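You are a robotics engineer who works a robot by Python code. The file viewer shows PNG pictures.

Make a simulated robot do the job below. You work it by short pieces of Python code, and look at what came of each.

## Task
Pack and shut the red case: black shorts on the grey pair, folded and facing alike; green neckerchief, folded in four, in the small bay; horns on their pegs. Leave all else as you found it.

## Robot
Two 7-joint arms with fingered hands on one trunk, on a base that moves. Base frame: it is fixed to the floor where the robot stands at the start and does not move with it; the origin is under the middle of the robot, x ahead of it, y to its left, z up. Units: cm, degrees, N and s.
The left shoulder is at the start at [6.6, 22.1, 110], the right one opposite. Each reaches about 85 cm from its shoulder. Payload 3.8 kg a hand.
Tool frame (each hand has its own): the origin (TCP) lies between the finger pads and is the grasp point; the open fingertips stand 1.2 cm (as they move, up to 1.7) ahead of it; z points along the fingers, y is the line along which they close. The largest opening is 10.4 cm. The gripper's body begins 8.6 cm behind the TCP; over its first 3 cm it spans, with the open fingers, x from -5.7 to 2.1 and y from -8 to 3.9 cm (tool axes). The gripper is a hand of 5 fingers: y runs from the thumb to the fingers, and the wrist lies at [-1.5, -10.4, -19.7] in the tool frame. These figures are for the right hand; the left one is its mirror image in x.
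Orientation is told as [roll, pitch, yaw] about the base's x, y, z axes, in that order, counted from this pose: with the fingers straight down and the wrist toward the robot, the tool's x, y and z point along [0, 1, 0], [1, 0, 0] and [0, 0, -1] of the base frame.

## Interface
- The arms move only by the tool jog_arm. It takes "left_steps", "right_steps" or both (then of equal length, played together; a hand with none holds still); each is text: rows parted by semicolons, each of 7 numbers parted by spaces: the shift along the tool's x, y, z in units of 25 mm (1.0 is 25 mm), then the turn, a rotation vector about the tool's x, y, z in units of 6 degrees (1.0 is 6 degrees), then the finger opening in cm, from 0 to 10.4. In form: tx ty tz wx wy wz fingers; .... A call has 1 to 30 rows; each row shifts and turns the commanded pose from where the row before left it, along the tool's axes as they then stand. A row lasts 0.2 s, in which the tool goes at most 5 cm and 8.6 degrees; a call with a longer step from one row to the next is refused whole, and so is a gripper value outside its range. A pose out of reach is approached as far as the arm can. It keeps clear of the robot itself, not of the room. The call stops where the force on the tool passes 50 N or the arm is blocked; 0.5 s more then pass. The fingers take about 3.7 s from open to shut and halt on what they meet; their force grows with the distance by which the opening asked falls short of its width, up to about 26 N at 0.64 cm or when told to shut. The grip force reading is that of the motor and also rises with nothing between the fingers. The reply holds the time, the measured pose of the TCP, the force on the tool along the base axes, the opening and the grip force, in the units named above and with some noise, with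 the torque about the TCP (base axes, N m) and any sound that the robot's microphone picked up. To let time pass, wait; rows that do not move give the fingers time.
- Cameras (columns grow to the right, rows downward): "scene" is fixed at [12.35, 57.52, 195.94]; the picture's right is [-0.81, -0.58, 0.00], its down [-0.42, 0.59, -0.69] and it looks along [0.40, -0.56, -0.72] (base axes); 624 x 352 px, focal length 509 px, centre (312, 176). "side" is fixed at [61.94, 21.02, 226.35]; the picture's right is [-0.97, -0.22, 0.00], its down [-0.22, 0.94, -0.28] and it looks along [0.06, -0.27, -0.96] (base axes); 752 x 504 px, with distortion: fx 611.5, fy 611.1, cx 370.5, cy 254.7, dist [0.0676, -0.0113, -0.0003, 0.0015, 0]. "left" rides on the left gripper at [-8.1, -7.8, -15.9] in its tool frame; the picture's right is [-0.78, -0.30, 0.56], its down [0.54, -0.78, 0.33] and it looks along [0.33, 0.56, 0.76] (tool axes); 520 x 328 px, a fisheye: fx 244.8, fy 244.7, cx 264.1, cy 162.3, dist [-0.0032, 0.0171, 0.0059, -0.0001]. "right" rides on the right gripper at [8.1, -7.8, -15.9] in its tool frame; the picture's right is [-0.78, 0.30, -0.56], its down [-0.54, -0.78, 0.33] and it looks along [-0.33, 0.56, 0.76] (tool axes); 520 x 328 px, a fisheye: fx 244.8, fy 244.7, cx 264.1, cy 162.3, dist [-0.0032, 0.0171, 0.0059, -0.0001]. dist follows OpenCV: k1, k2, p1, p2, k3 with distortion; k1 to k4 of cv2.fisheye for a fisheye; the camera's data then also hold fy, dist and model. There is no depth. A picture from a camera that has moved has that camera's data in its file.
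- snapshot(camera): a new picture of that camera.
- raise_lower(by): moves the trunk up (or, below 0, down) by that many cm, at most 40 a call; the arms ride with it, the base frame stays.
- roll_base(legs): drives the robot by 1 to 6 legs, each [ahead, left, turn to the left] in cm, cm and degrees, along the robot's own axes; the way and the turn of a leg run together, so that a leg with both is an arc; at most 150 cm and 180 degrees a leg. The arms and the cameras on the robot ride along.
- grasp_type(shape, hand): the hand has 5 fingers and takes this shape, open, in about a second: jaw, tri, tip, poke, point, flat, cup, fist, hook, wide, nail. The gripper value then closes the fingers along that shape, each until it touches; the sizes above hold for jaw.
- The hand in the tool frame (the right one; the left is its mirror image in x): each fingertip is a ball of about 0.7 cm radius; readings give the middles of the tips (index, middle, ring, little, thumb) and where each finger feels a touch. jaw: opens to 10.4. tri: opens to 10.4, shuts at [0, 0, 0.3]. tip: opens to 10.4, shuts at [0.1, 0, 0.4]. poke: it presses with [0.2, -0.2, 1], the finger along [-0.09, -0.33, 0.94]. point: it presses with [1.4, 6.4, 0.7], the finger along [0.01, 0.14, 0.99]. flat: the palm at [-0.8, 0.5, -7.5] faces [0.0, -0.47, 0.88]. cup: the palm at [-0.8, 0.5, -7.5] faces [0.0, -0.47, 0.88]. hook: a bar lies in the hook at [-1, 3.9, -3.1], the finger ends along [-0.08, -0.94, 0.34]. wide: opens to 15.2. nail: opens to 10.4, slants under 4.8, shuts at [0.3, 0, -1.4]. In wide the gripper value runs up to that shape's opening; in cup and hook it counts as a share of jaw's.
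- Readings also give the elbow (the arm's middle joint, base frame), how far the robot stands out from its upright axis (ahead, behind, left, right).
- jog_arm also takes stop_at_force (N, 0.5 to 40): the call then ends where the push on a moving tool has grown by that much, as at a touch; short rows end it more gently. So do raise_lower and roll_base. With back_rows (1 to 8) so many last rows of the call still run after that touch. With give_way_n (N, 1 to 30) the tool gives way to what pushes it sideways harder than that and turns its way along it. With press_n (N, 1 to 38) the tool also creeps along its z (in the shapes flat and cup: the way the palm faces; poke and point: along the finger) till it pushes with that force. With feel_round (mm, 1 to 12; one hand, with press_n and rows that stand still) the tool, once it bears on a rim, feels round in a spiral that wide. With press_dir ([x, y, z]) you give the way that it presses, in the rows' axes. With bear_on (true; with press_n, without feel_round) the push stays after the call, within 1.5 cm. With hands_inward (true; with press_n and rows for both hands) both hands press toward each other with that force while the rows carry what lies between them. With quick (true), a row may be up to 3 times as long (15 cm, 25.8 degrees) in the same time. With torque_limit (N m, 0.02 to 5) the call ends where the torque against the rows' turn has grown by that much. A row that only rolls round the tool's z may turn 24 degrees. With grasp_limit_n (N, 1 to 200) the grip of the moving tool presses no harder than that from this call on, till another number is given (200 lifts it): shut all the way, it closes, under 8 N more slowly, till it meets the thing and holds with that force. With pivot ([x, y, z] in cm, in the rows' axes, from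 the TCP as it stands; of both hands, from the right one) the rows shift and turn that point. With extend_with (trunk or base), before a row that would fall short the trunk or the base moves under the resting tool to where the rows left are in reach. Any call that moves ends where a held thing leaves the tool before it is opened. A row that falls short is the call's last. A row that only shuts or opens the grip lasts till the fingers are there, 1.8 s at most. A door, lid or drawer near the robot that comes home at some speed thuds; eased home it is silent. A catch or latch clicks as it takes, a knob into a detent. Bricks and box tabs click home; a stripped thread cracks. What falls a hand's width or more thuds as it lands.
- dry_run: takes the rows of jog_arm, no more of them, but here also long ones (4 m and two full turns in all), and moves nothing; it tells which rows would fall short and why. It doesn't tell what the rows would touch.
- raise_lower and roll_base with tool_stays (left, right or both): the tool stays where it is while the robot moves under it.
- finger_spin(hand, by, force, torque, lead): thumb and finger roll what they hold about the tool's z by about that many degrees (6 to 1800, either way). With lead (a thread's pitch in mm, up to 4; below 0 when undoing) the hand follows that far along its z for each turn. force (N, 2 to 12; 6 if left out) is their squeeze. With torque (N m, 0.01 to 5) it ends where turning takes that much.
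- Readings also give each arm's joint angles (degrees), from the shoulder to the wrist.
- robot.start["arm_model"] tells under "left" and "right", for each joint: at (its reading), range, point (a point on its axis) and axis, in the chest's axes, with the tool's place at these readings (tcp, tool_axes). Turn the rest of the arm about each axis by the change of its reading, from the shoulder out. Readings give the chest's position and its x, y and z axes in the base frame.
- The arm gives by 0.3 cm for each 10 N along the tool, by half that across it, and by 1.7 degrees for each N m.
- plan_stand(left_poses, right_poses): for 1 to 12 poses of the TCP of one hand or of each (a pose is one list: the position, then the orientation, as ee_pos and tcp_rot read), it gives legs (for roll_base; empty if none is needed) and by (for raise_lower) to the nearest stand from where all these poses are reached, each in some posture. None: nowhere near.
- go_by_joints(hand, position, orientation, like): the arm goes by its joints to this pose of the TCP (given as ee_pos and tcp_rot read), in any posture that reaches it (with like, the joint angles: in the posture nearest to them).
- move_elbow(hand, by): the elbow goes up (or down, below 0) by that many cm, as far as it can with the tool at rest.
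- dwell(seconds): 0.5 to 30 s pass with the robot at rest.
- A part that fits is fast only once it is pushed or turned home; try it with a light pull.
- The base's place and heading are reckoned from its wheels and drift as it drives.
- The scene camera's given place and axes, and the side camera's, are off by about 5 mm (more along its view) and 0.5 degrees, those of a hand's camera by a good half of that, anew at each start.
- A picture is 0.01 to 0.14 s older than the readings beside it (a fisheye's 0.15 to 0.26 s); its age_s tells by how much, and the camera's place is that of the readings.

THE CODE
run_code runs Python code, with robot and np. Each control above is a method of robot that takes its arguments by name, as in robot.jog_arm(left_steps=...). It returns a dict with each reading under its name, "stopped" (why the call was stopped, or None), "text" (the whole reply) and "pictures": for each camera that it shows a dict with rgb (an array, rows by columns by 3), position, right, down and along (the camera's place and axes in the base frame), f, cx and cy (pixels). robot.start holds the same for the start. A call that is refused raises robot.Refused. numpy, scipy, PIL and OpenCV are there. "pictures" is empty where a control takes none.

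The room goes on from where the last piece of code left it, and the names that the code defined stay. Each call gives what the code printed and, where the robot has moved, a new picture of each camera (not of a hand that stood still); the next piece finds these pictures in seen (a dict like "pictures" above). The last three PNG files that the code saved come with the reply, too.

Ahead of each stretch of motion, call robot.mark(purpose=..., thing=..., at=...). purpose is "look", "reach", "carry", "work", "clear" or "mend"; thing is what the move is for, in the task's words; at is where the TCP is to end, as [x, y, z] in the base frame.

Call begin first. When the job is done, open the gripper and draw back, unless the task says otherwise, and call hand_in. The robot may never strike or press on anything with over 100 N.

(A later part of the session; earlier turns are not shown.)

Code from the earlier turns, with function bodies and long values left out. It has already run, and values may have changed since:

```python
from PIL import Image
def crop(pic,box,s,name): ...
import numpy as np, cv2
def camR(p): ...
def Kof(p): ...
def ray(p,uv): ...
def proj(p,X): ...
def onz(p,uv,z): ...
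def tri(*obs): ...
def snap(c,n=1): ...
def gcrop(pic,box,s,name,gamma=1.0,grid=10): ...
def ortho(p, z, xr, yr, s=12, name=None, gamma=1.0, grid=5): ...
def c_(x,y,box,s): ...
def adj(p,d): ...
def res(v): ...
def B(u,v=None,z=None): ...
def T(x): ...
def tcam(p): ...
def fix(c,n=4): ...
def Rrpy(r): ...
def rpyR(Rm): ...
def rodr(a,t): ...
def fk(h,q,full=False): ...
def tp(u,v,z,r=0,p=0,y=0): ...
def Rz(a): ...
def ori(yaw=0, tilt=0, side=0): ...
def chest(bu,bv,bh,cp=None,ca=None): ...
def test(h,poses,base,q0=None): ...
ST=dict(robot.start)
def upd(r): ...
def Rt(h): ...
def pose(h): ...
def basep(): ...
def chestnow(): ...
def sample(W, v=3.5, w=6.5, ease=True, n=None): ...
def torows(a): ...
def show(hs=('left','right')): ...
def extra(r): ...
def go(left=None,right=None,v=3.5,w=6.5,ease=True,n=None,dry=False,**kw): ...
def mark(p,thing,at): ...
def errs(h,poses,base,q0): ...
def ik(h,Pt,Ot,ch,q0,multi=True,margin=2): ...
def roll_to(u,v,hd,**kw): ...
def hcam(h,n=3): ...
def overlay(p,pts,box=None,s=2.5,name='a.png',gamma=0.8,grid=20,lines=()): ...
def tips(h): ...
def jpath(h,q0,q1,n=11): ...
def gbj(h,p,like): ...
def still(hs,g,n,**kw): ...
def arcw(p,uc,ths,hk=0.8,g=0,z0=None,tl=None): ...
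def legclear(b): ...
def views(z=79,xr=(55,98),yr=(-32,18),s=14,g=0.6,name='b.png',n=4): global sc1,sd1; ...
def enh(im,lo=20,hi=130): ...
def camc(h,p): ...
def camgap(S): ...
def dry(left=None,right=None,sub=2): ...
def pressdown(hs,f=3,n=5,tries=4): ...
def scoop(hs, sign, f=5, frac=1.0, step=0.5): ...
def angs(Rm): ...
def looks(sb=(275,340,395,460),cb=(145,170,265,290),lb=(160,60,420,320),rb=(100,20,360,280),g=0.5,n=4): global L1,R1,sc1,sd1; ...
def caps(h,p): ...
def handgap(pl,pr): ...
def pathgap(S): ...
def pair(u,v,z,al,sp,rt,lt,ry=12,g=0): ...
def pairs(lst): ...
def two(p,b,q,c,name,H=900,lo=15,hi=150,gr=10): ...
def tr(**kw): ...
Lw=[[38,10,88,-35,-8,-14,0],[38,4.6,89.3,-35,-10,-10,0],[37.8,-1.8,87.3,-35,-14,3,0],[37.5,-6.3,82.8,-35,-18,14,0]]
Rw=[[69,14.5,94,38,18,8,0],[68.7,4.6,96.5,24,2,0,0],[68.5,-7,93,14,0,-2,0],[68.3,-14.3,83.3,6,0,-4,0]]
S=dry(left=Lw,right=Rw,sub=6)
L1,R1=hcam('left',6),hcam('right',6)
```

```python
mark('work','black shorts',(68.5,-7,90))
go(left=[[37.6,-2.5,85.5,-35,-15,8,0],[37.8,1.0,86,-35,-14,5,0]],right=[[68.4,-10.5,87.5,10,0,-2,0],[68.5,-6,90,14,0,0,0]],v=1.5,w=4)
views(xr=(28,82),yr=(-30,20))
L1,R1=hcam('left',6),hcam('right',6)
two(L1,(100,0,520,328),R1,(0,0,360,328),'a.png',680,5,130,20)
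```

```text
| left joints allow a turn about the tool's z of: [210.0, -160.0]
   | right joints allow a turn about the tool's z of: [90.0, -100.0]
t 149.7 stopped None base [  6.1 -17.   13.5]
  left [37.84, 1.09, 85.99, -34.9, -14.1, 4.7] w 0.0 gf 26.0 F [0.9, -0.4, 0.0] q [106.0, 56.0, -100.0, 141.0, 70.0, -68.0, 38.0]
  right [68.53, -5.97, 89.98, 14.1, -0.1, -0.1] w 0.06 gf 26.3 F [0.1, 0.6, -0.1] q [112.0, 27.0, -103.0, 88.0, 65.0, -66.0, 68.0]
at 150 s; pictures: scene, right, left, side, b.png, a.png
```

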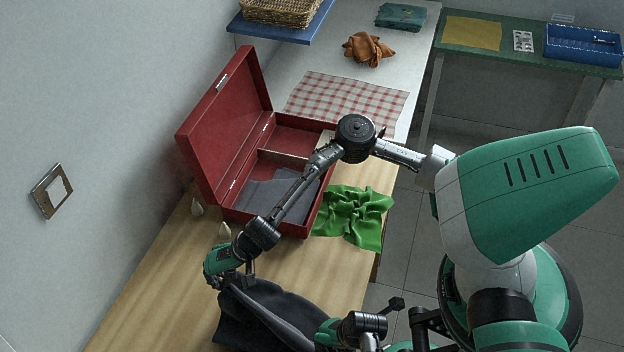

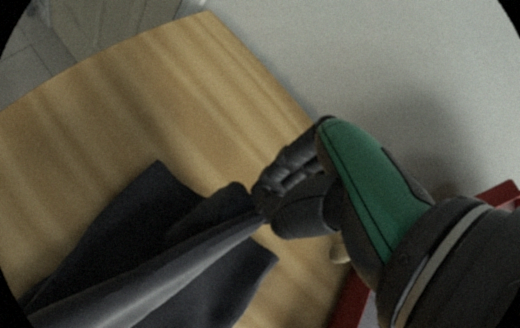

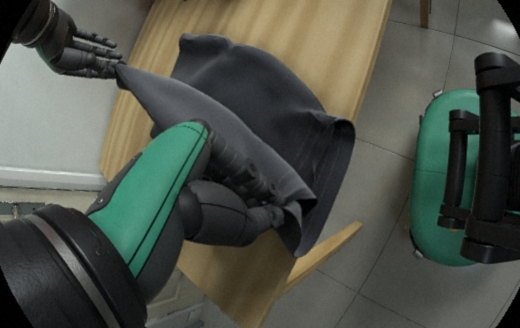

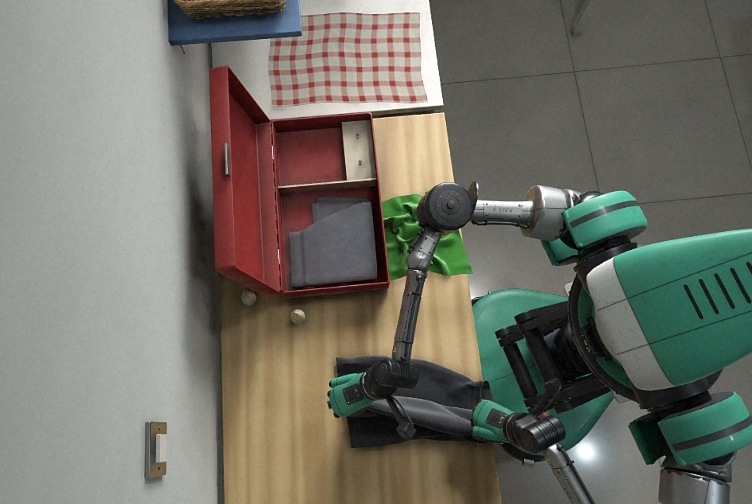

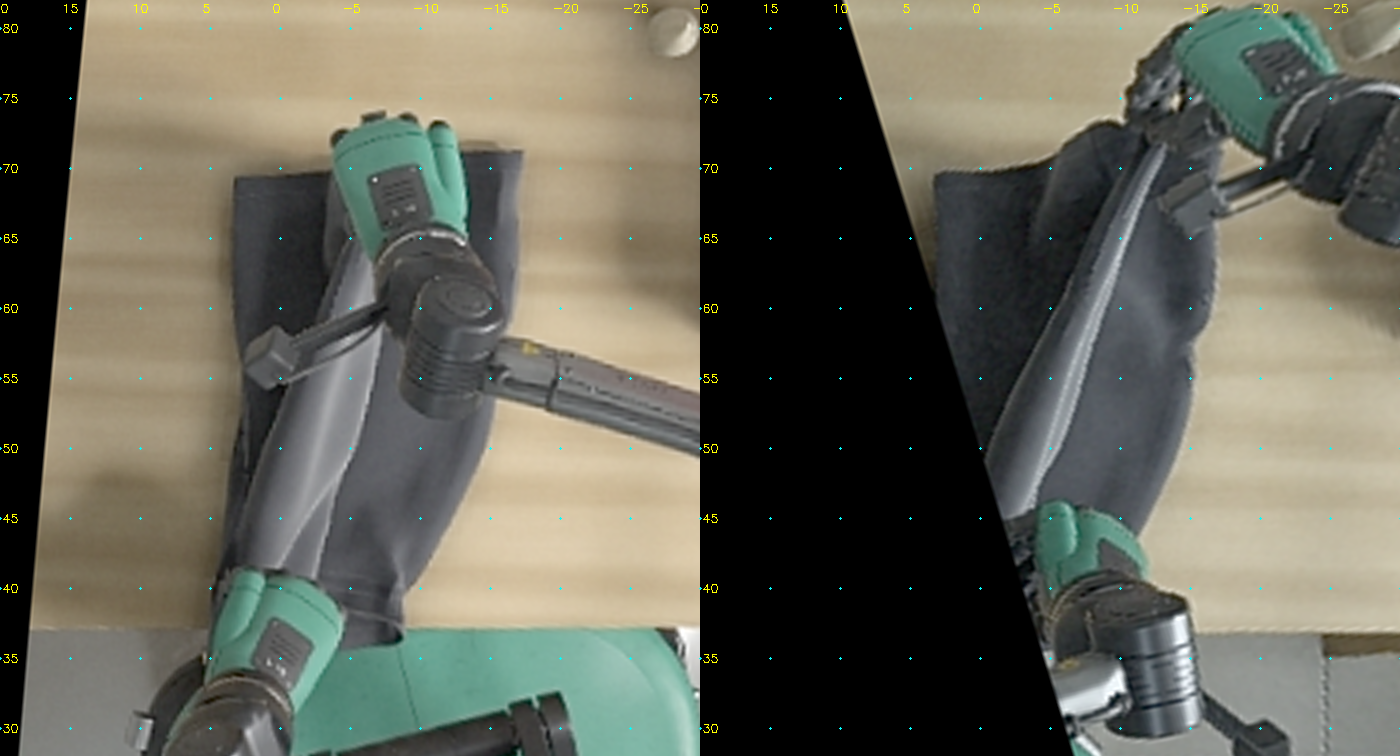

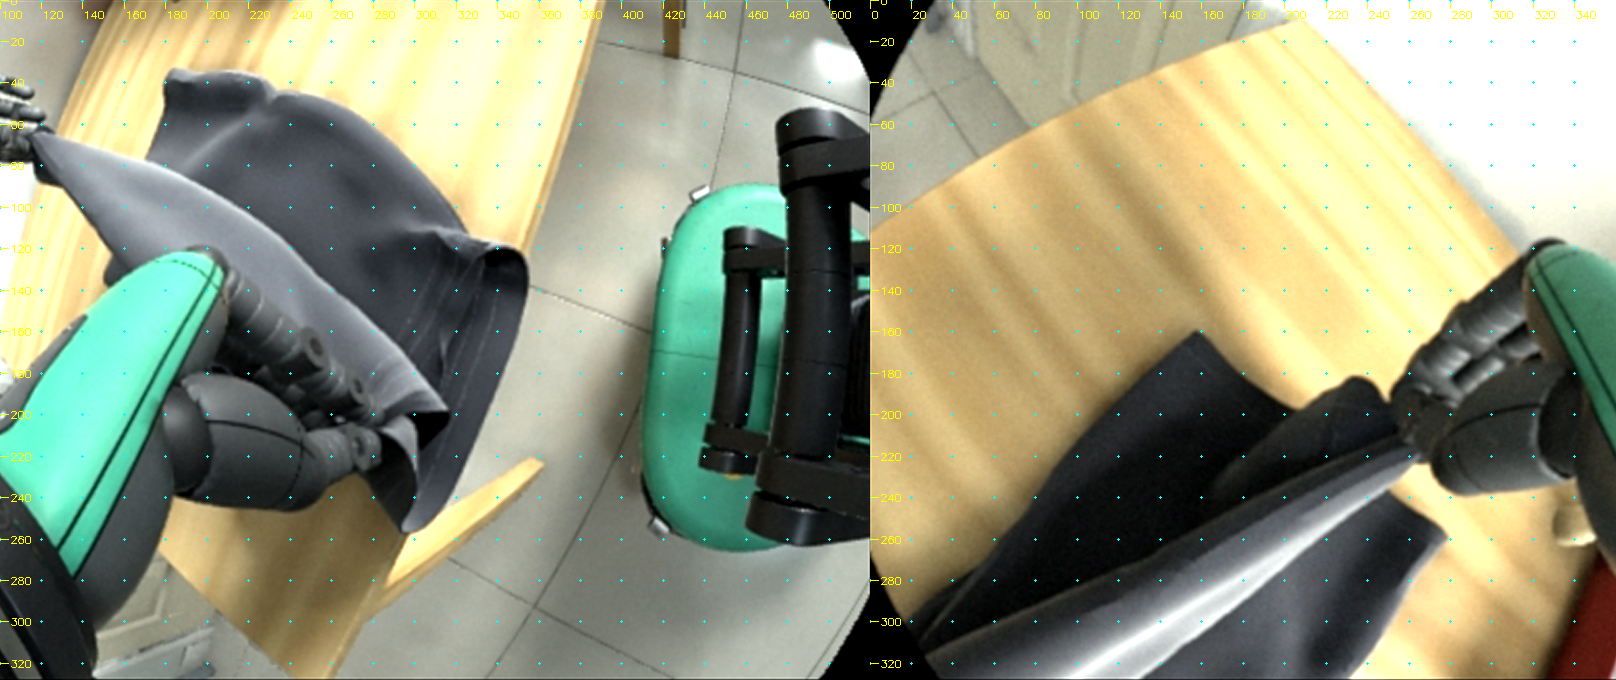

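```python
Lw=[[37.6,-2,85,-25,-14,15,0],[37.4,-4.3,82.3,-18,-12,28,0]]; Rw=[[68.4,-10,87,10,0,10,0],[68.3,-13.2,82.6,6,0,22,0]]
L2=[[37.4,-7,83.8,-18,-12,25,3],[39.5,-7,91,-25,-12,8,3.5]]; R2=[[68.8,-16,84,6,0,20,3],[67,-19,92,6,0,8,3.5]]
S=dry(left=Lw+L2,right=Rw+R2,sub=5); print(pathgap(S),[camc('left',a).round(0) for a in S['left'][8:16:2]])
mark('work','black shorts',(68.3,-13.2,82.6))
go(left=Lw,right=Rw,v=1.5,w=4)
views(xr=(28,82),yr=(-30,20),name='a.png')
mark('clear','black shorts',(67,-19,92))
r=still(('left','right'),3,1)
go(left=L2,right=R2,v=1.8,w=5)
views(xr=(28,82),yr=(-30,20))
L1,R1=hcam('left',6),hcam('right',6)
two(L1,(100,0,520,328),R1,(0,0,360,328),'c.png',680,5,130,20)
```

```text
20 rows: every row is in reach
(14.9, 'palm', 'cam') [array([ 27., -15.,  97.]), array([ 27., -17.,  95.]), array([ 27., -18.,  95.]), array([ 27., -19.,  96.])]
   | left joints allow a turn about the tool's z of: [240.0, -100.0]
   | right joints allow a turn about the tool's z of: [130.0, -30.0]
t 152.3 stopped None base [  6.1 -17.   13.5]
  left [37.35, -4.38, 82.33, -17.8, -12.1, 28.1] w 0.0 gf 25.8 F [1.0, -0.4, 0.6] q [105.0, 20.0, -109.0, 136.0, 52.0, -97.0, 75.0]
  right [68.18, -13.2, 82.62, 5.9, -0.2, 22.0] w 0.06 gf 25.8 F [-0.0, 0.5, 0.3] q [100.0, 49.0, -103.0, 101.0, 55.0, -44.0, 84.0]
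   | left joints allow a turn about the tool's z of: [240.0, -100.0]
   | right joints allow a turn about the tool's z of: [130.0, -30.0]
t 153.3 stopped None base [  6.1 -17.   13.5]
  left [37.35, -4.38, 82.34, -17.8, -12.1, 28.1] w 2.94 gf 0.0 F [0.7, -0.2, 0.7] q [105.0, 20.0, -109.0, 136.0, 52.0, -97.0, 75.0]
  right [68.2, -13.22, 82.63, 5.9, -0.1, 21.9] w 3.15 gf 0.2 F [0.2, 0.5, 0.3] q [100.0, 49.0, -103.0, 101.0, 55.0, -44.0, 84.0]
   | left joints allow a turn about the tool's z of: [220.0, -140.0]
   | right joints allow a turn about the tool's z of: [150.0, -160.0]
t 155.8 stopped None base [  6.1 -17.   13.5]
  left [39.47, -6.96, 91.0, -25.1, -12.1, 8.1] w 3.36 gf 0.0 F [0.7, -0.3, 0.2] q [107.0, 34.0, -90.0, 135.0, 71.0, -84.0, 60.0]
  right [67.05, -18.99, 91.97, 6.0, -0.2, 8.3] w 3.57 gf 0.0 F [0.2, 0.2, 0.0] q [114.0, 54.0, -102.0, 108.0, 66.0, -64.0, 71.0]
at 156 s; pictures: scene, right, left, side, a.png, b.png, c.png
```

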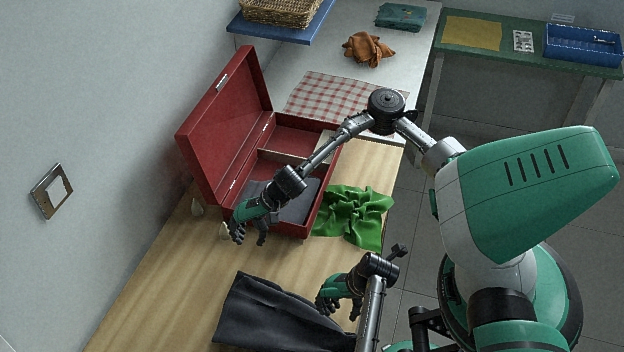

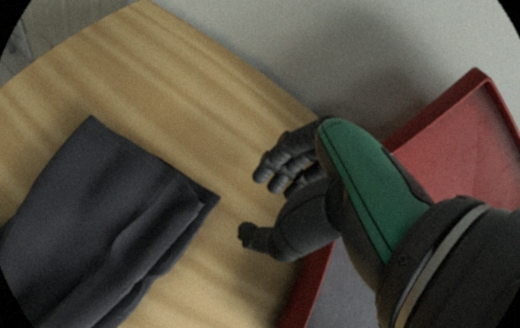

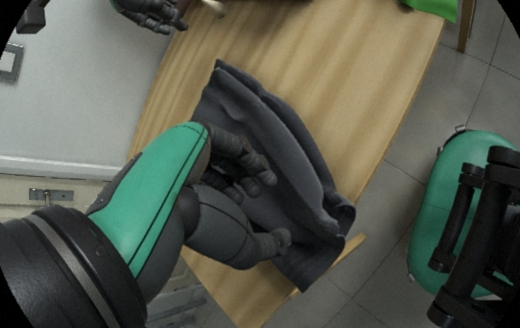

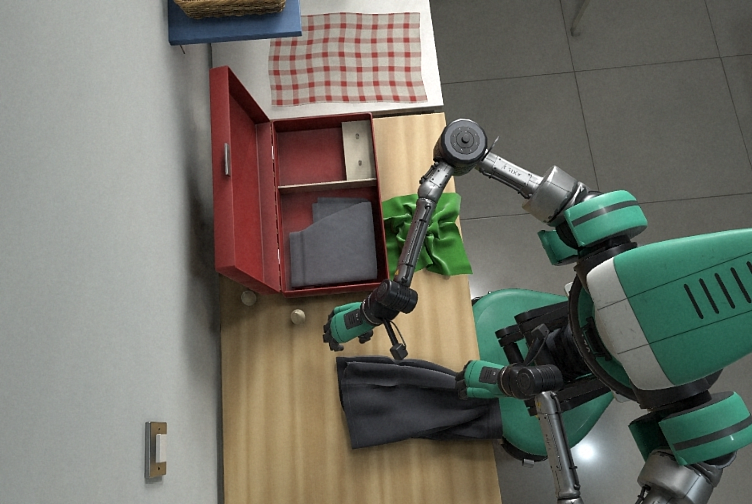

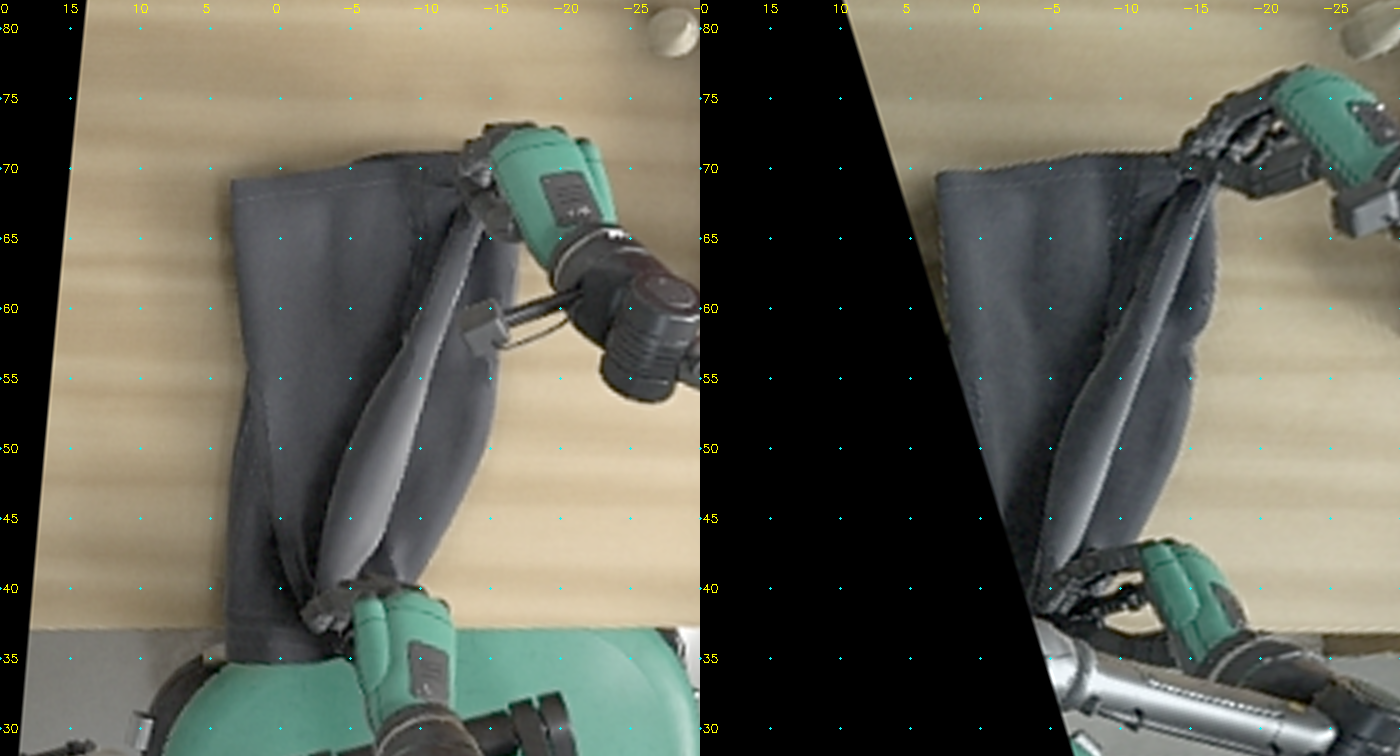

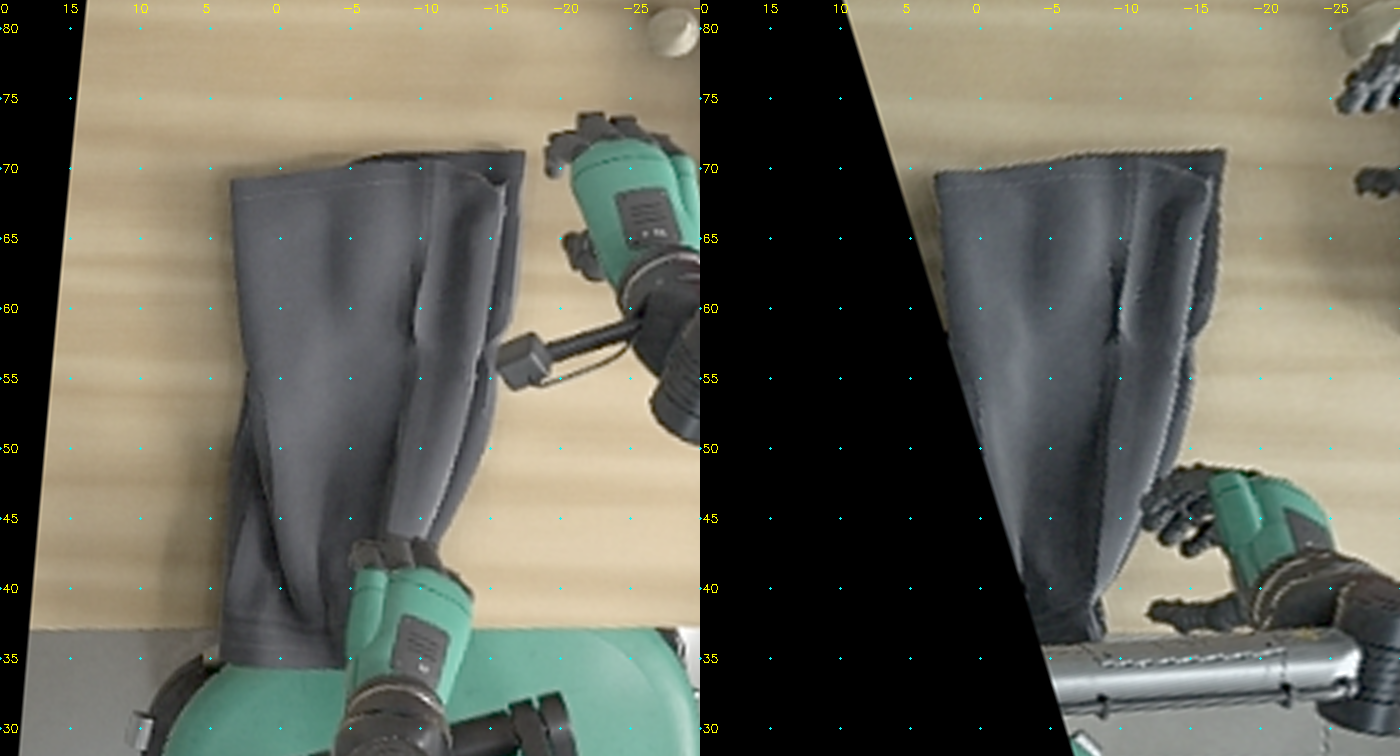

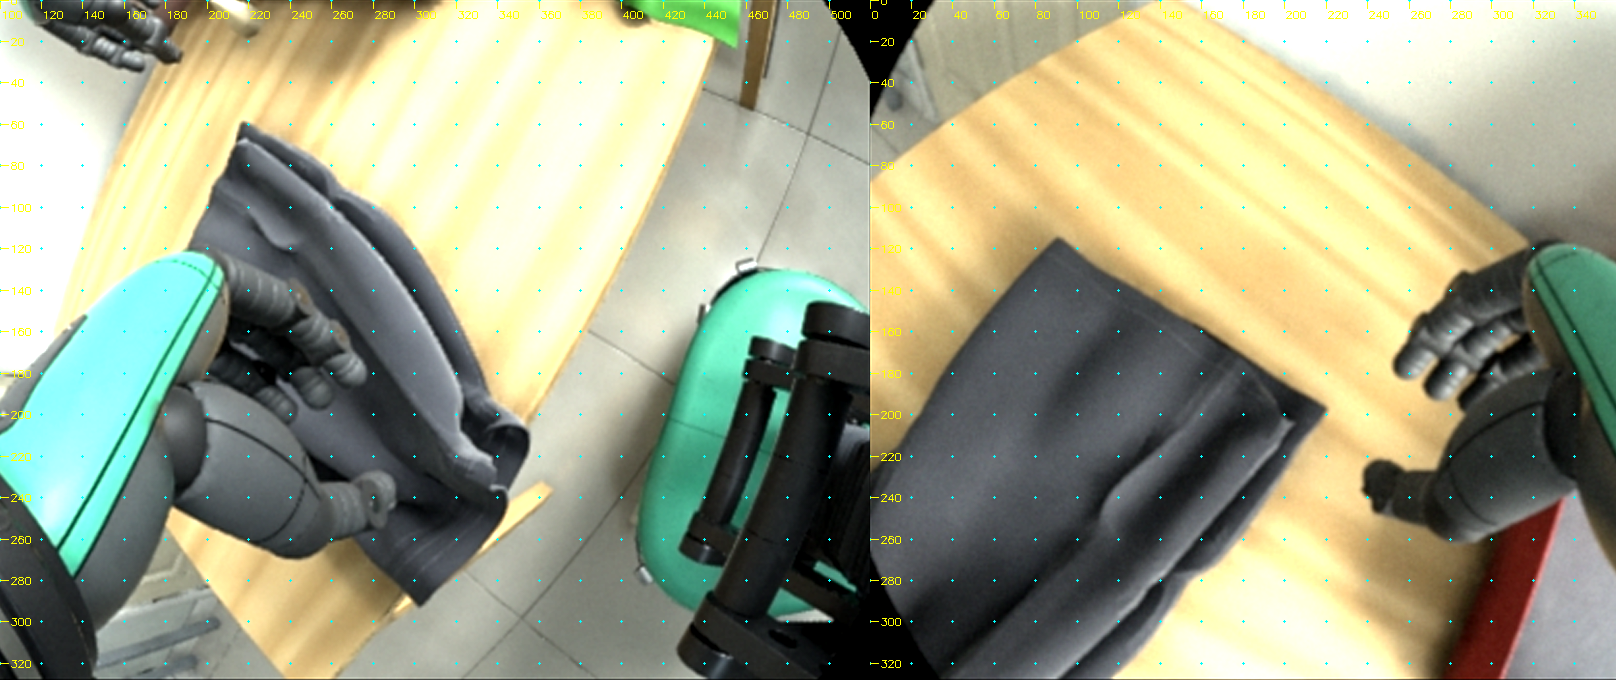

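```python
mark('reach','black shorts',(38.5,-2.5,80))
r=roll_to(-5.5,-12,0)
Lw=[[33,6,97,-25,-8,0,4.5],[39,17,100,-20,-5,0,4.5]]; Rw=[[43,-17,90,3,18,3,5],[31.5,-2.6,82.5,0,38,0,5]]
S=dry(left=Lw,right=Rw,sub=6); print(pathgap(S))
print(errs('right',[x[:6] for x in Rw]+[(34.5,-2.6,78.8,0,38,0),(39,-2.6,80.5,0,38,0)],tuple(basep()),ST['right_joint angles']),errs('left',[x[:6] for x in Lw],tuple(basep()),ST['left_joint angles']))
views(xr=(28,82),yr=(-30,20))
```

```text
t 157.8 stopped None base [ -6.  -11.3   0.2]
  left [28.76, -9.76, 90.97, -38.4, -12.1, 8.1] w 3.36 gf 0.1 F [0.7, -0.5, 0.1] q [107.0, 34.0, -90.0, 135.0, 70.0, -84.0, 60.0]
  right [53.0, -27.84, 91.93, -7.4, -0.2, 8.3] w 3.57 gf 0.1 F [0.2, 0.0, 0.4] q [114.0, 54.0, -102.0, 108.0, 65.0, -64.0, 71.0]
12 rows: every row is in reach
(10.1, 'knu', 'cam')
0.0(e133,w-82) 0.0(e120,w-98) 0.0(e113,w-85) 0.0(e111,w-74) 0.0(e139,w-78) 0.0(e124,w-76)
at 158 s; pictures: scene, right, left, side, b.png
```

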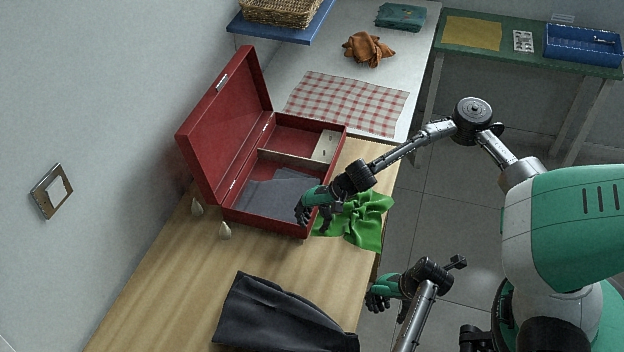

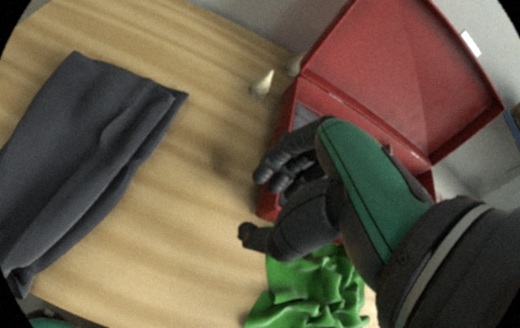

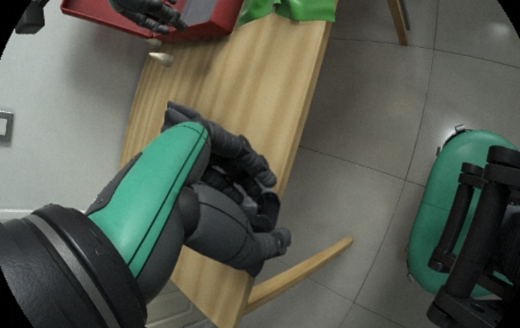

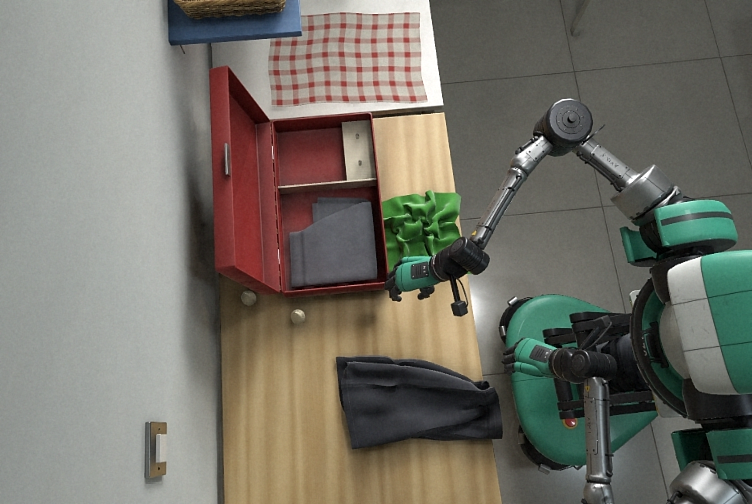

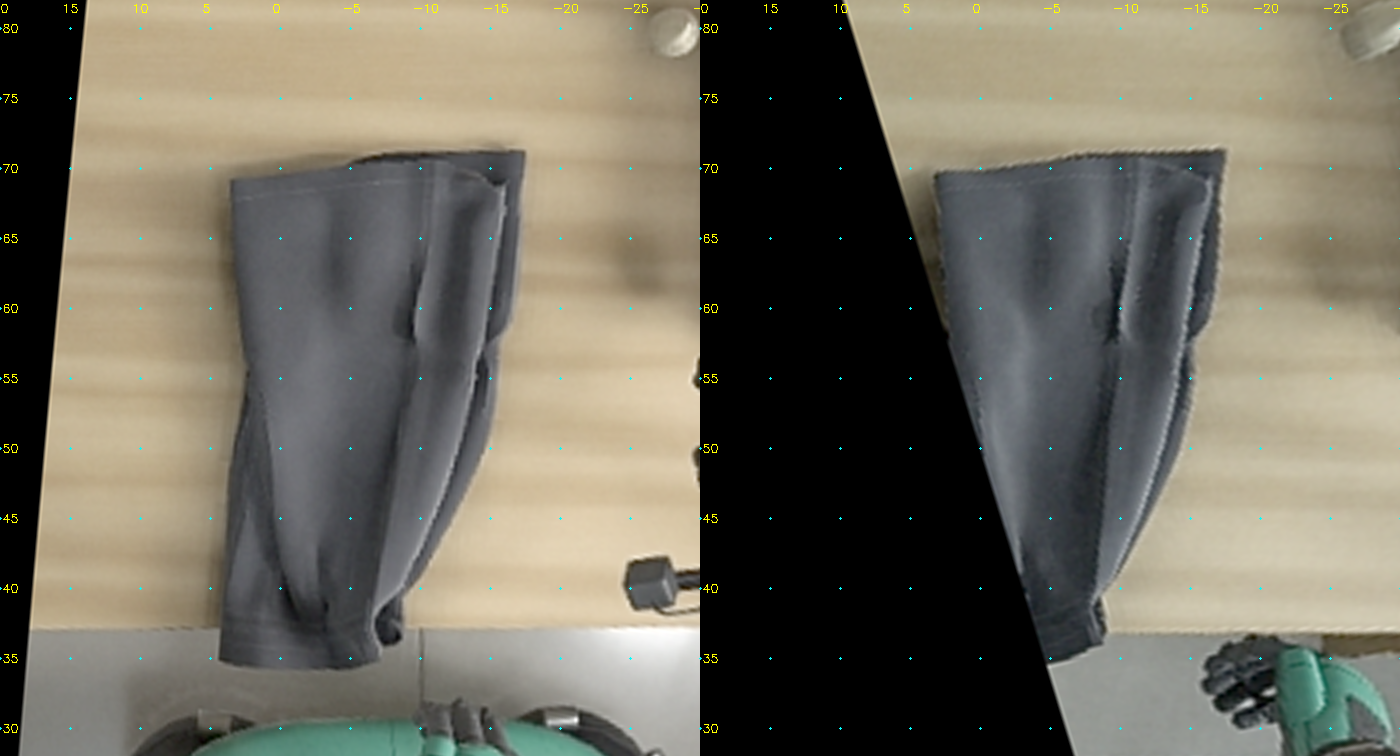

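```python
Lw=[[33,6,97,-25,-8,0,4.5],[39,17,100,-20,-5,0,4.5]]; Rw=[[41,-17,90,3,18,3,5.5],[30.5,-2.6,81.5,0,38,0,6]]
go(left=Lw,right=Rw,v=3,w=6)
L1,R1=hcam('left',6),hcam('right',8); sd1=fix('side',4); sc1=fix('scene',4)
Image.fromarray(enh(overlay(R1,list(tips('right'))+[(34.5,4.3,79),(36,-8.7,79.5)],(120,70,400,300),4.5,None,1,20,lines=[((37,10,77.95),(37,-20,77.95))]),5,150)).save('a.png')
pts=list(tips('right'))
a=overlay(sd1,pts,(440,360,600,480),5,None,0.55,10); b=overlay(sc1,pts,(310,262,430,352),600/90,None,0.55,10); Image.fromarray(np.hstack([a,b[:600]])).save('b.png')
```

```text
| left joints allow a turn about the tool's z of: [180.0, -160.0]
   | right joints allow a turn about the tool's z of: [10.0, -160.0]
t 161.0 stopped None base [ -6.  -11.3   0.2]
  left [39.02, 16.99, 99.96, -20.0, -5.0, -0.1] w 4.44 gf 0.1 F [0.8, -0.4, 0.3] q [108.0, 84.0, -77.0, 125.0, 90.0, -76.0, 22.0]
  right [30.5, -2.54, 81.56, 0.1, 38.2, -0.1] w 5.82 gf 0.1 F [0.6, -0.1, 0.3] q [110.0, -18.0, -128.0, 121.0, 33.0, -115.0, 148.0]
at 161 s; pictures: scene, right, left, side, a.png, b.png
```

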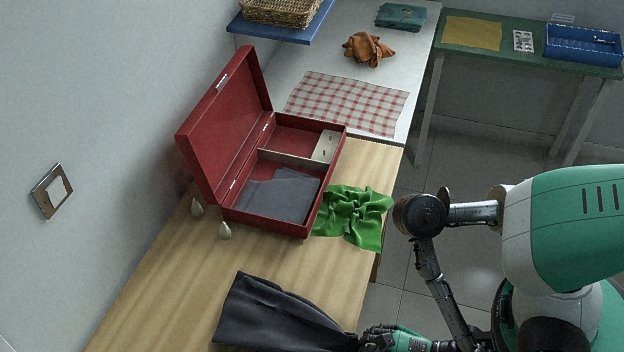

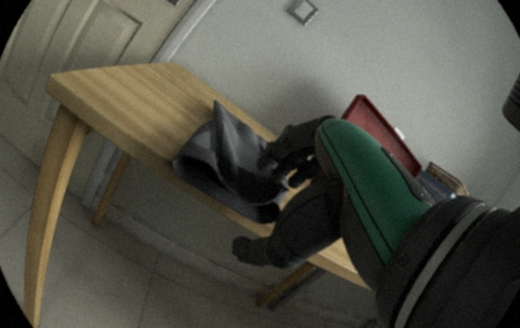

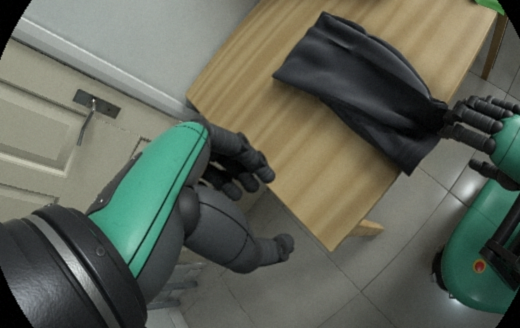

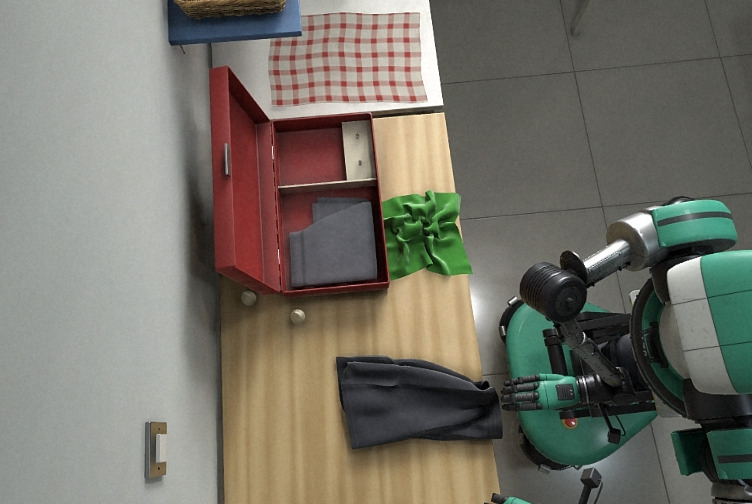

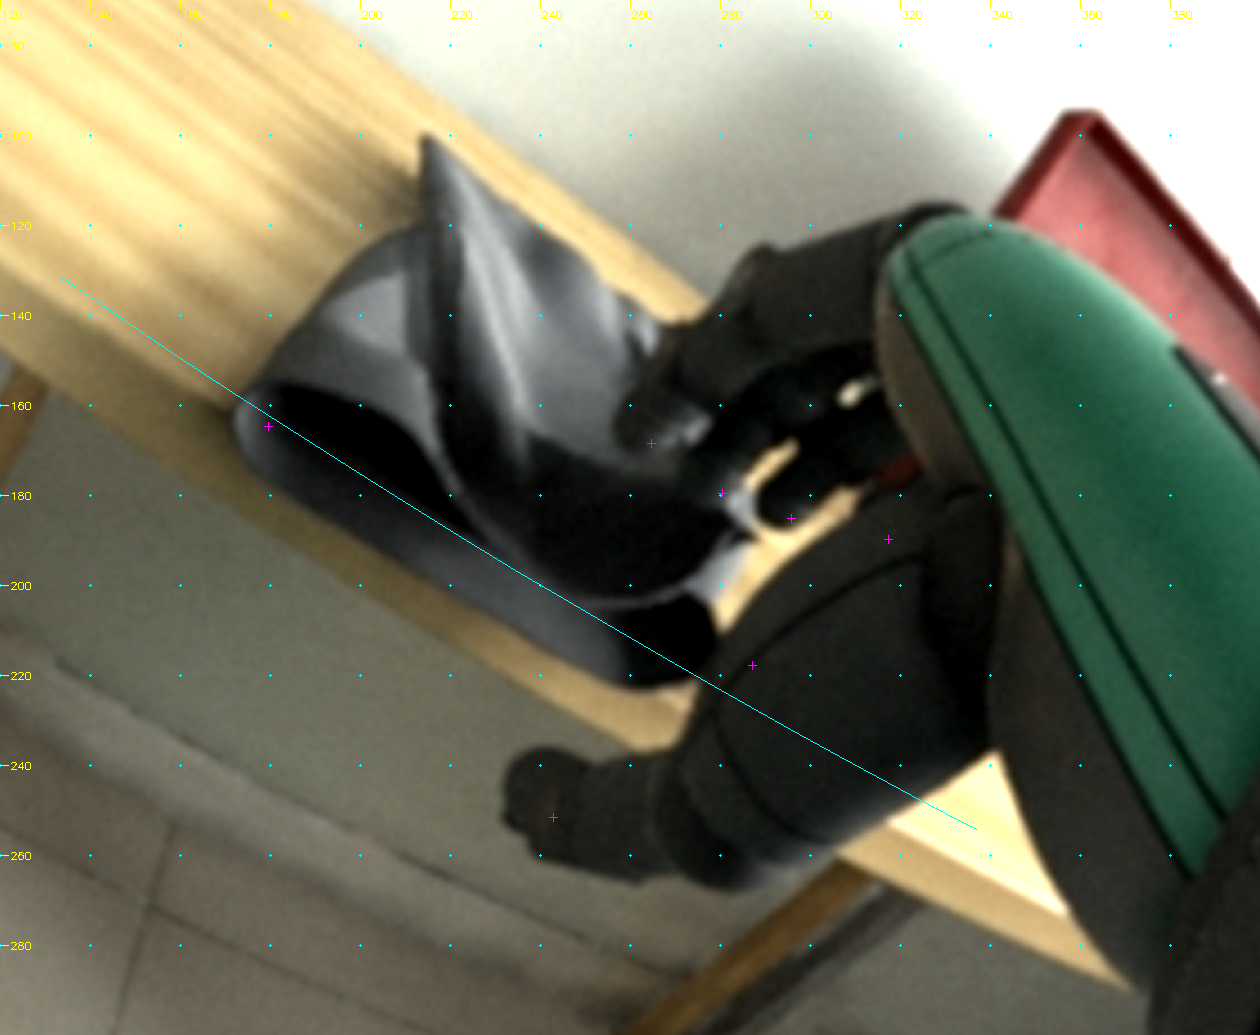

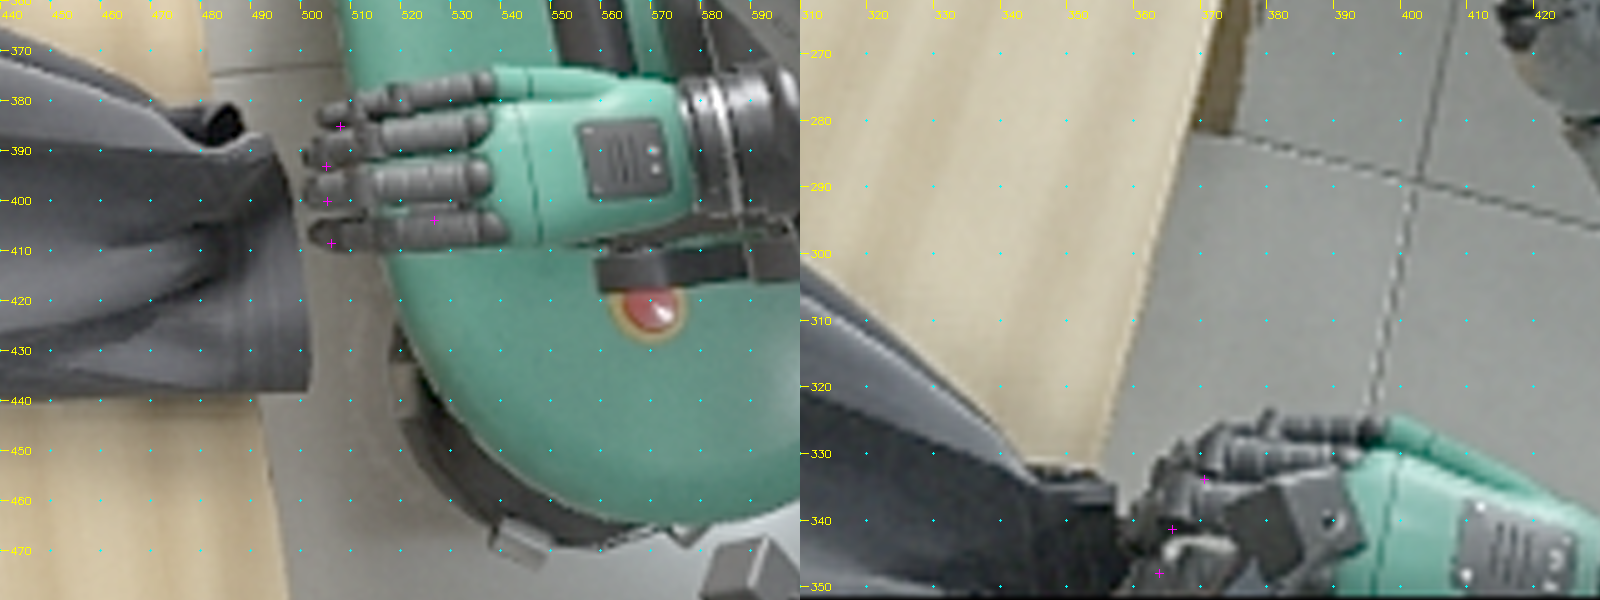

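```python
import inspect
views(z=79,xr=(25,100),yr=(-82,24),s=8,name='a.png')
R1=hcam('right',4); L1=hcam('left',4)
Image.fromarray(np.hstack([gcrop(R1,(0,0,520,328),1.8,None,0.6,20),gcrop(L1,(0,0,520,328),1.8,None,0.6,20)])).save('b.png')
Image.fromarray(np.hstack([cv2.resize(sd1['rgb'],None,fx=1.3,fy=1.3)[:655],cv2.resize(sc1['rgb'],None,fx=655/352,fy=655/352)[:655]])).save('c.png')
show()
print(tips('right'))
```

```text
t 161.0 stopped None base [ -6.  -11.3   0.2]
  left [39.02, 16.99, 99.96, -20.0, -5.0, -0.1] w 4.44 gf 0.1 F [0.8, -0.4, 0.3] q [108.0, 84.0, -77.0, 125.0, 90.0, -76.0, 22.0]
  right [30.5, -2.54, 81.56, 0.1, 38.2, -0.1] w 5.82 gf 0.1 F [0.6, -0.1, 0.3] q [110.0, -18.0, -128.0, 121.0, 33.0, -115.0, 148.0]
[[33.67536273 -1.89830701 83.50145675]
 [33.55636175 -3.69837508 83.51113729]
 [33.45596725 -5.20788708 83.91696296]
 [32.76997792 -6.84698996 84.90552777]
 [27.74362594 -2.57848533 78.96145056]]
at 161 s; pictures: a.png, b.png
```

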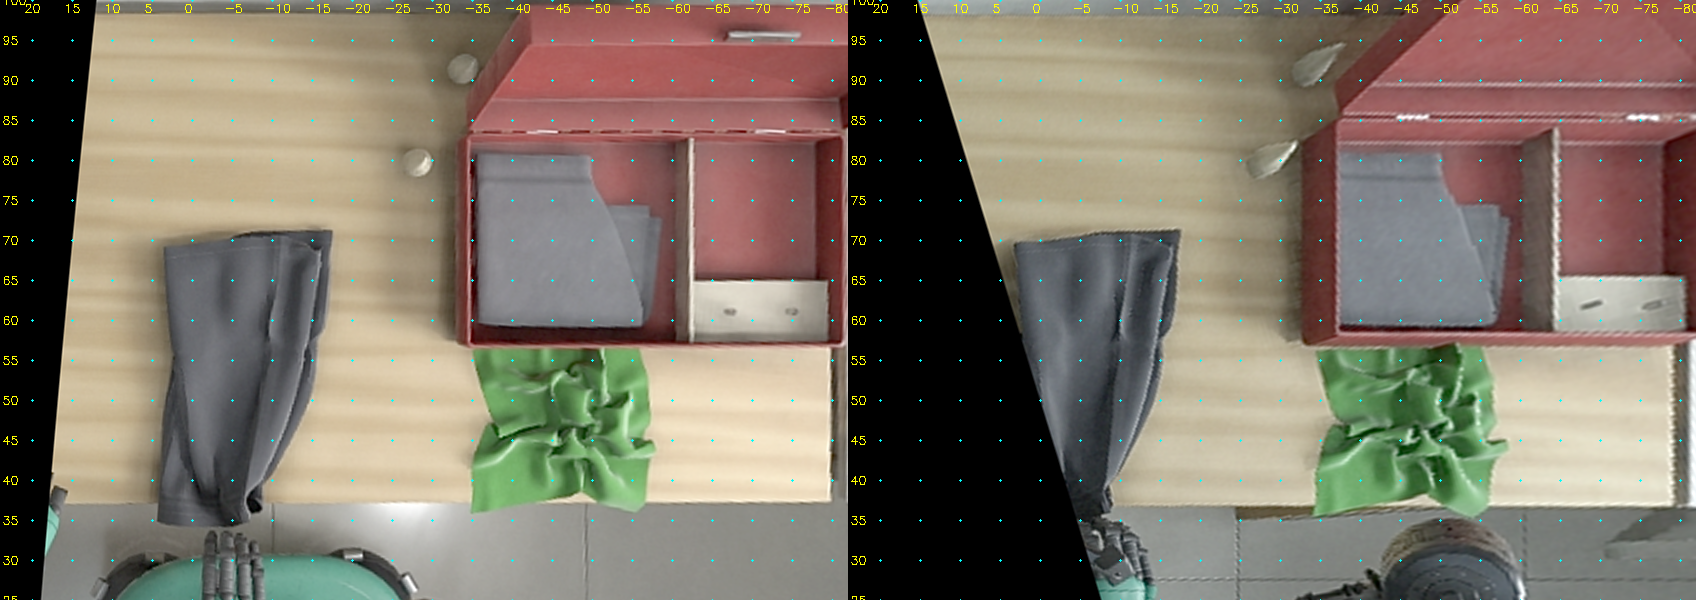

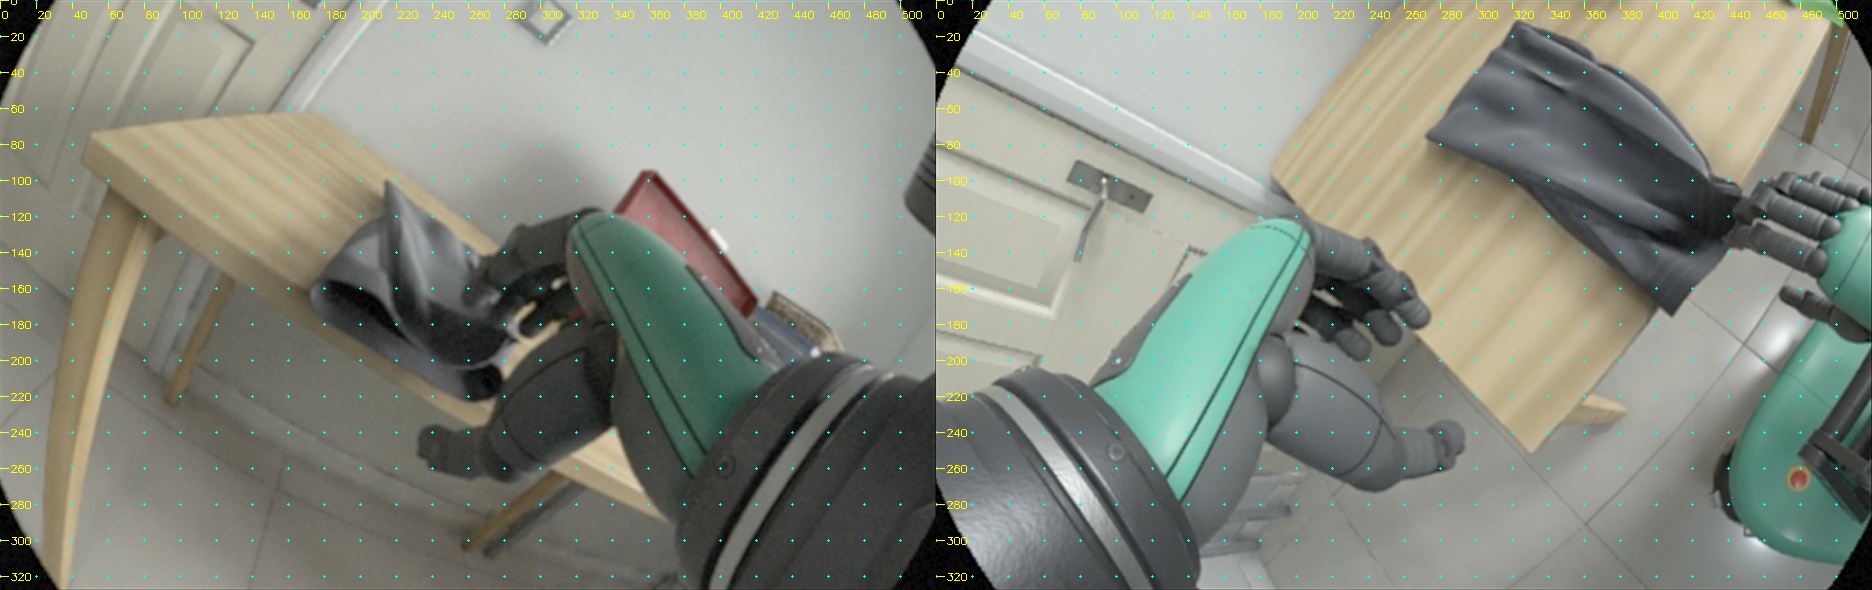

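```python
two(R1,(150,90,330,270),L1,(350,70,500,220),'a.png',H=850,lo=10,hi=170,gr=10)
for v in (4,0,-4,-8):
    for z in (77,78,79,80,82):
        print((34.7,v,z),proj(R1,np.array([34.7,v,z])).round(0),proj(L1,np.array([34.7,v,z])).round(0),end=' | ')
    print()
two(sd1,(300,380,400,470),sc1,(140,230,240,330),'b.png',H=800,lo=10,hi=200,gr=10)
```

```text
(34.7, 4, 77) [173. 181.] [411. 176.] | (34.7, 4, 78) [178. 174.] [411. 175.] | (34.7, 4, 79) [183. 166.] [411. 173.] | (34.7, 4, 80) [188. 158.] [411. 172.] | (34.7, 4, 82) [200. 140.] [412. 168.] | 
(34.7, 0, 77) [207. 202.] [425. 156.] | (34.7, 0, 78) [213. 195.] [426. 154.] | (34.7, 0, 79) [219. 188.] [426. 152.] | (34.7, 0, 80) [224. 181.] [427. 150.] | (34.7, 0, 82) [237. 165.] [428. 146.] | 
(34.7, -4, 77) [240. 221.] [438. 137.] | (34.7, -4, 78) [246. 215.] [439. 134.] | (34.7, -4, 79) [252. 208.] [440. 132.] | (34.7, -4, 80) [258. 201.] [440. 129.] | (34.7, -4, 82) [271. 187.] [442. 124.] | 
(34.7, -8, 77) [270. 237.] [450. 118.] | (34.7, -8, 78) [276. 231.] [451. 115.] | (34.7, -8, 79) [282. 225.] [452. 113.] | (34.7, -8, 80) [288. 219.] [452. 110.] | (34.7, -8, 82) [300. 206.] [454. 103.] |
at 161 s; pictures: a.png, b.png
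```

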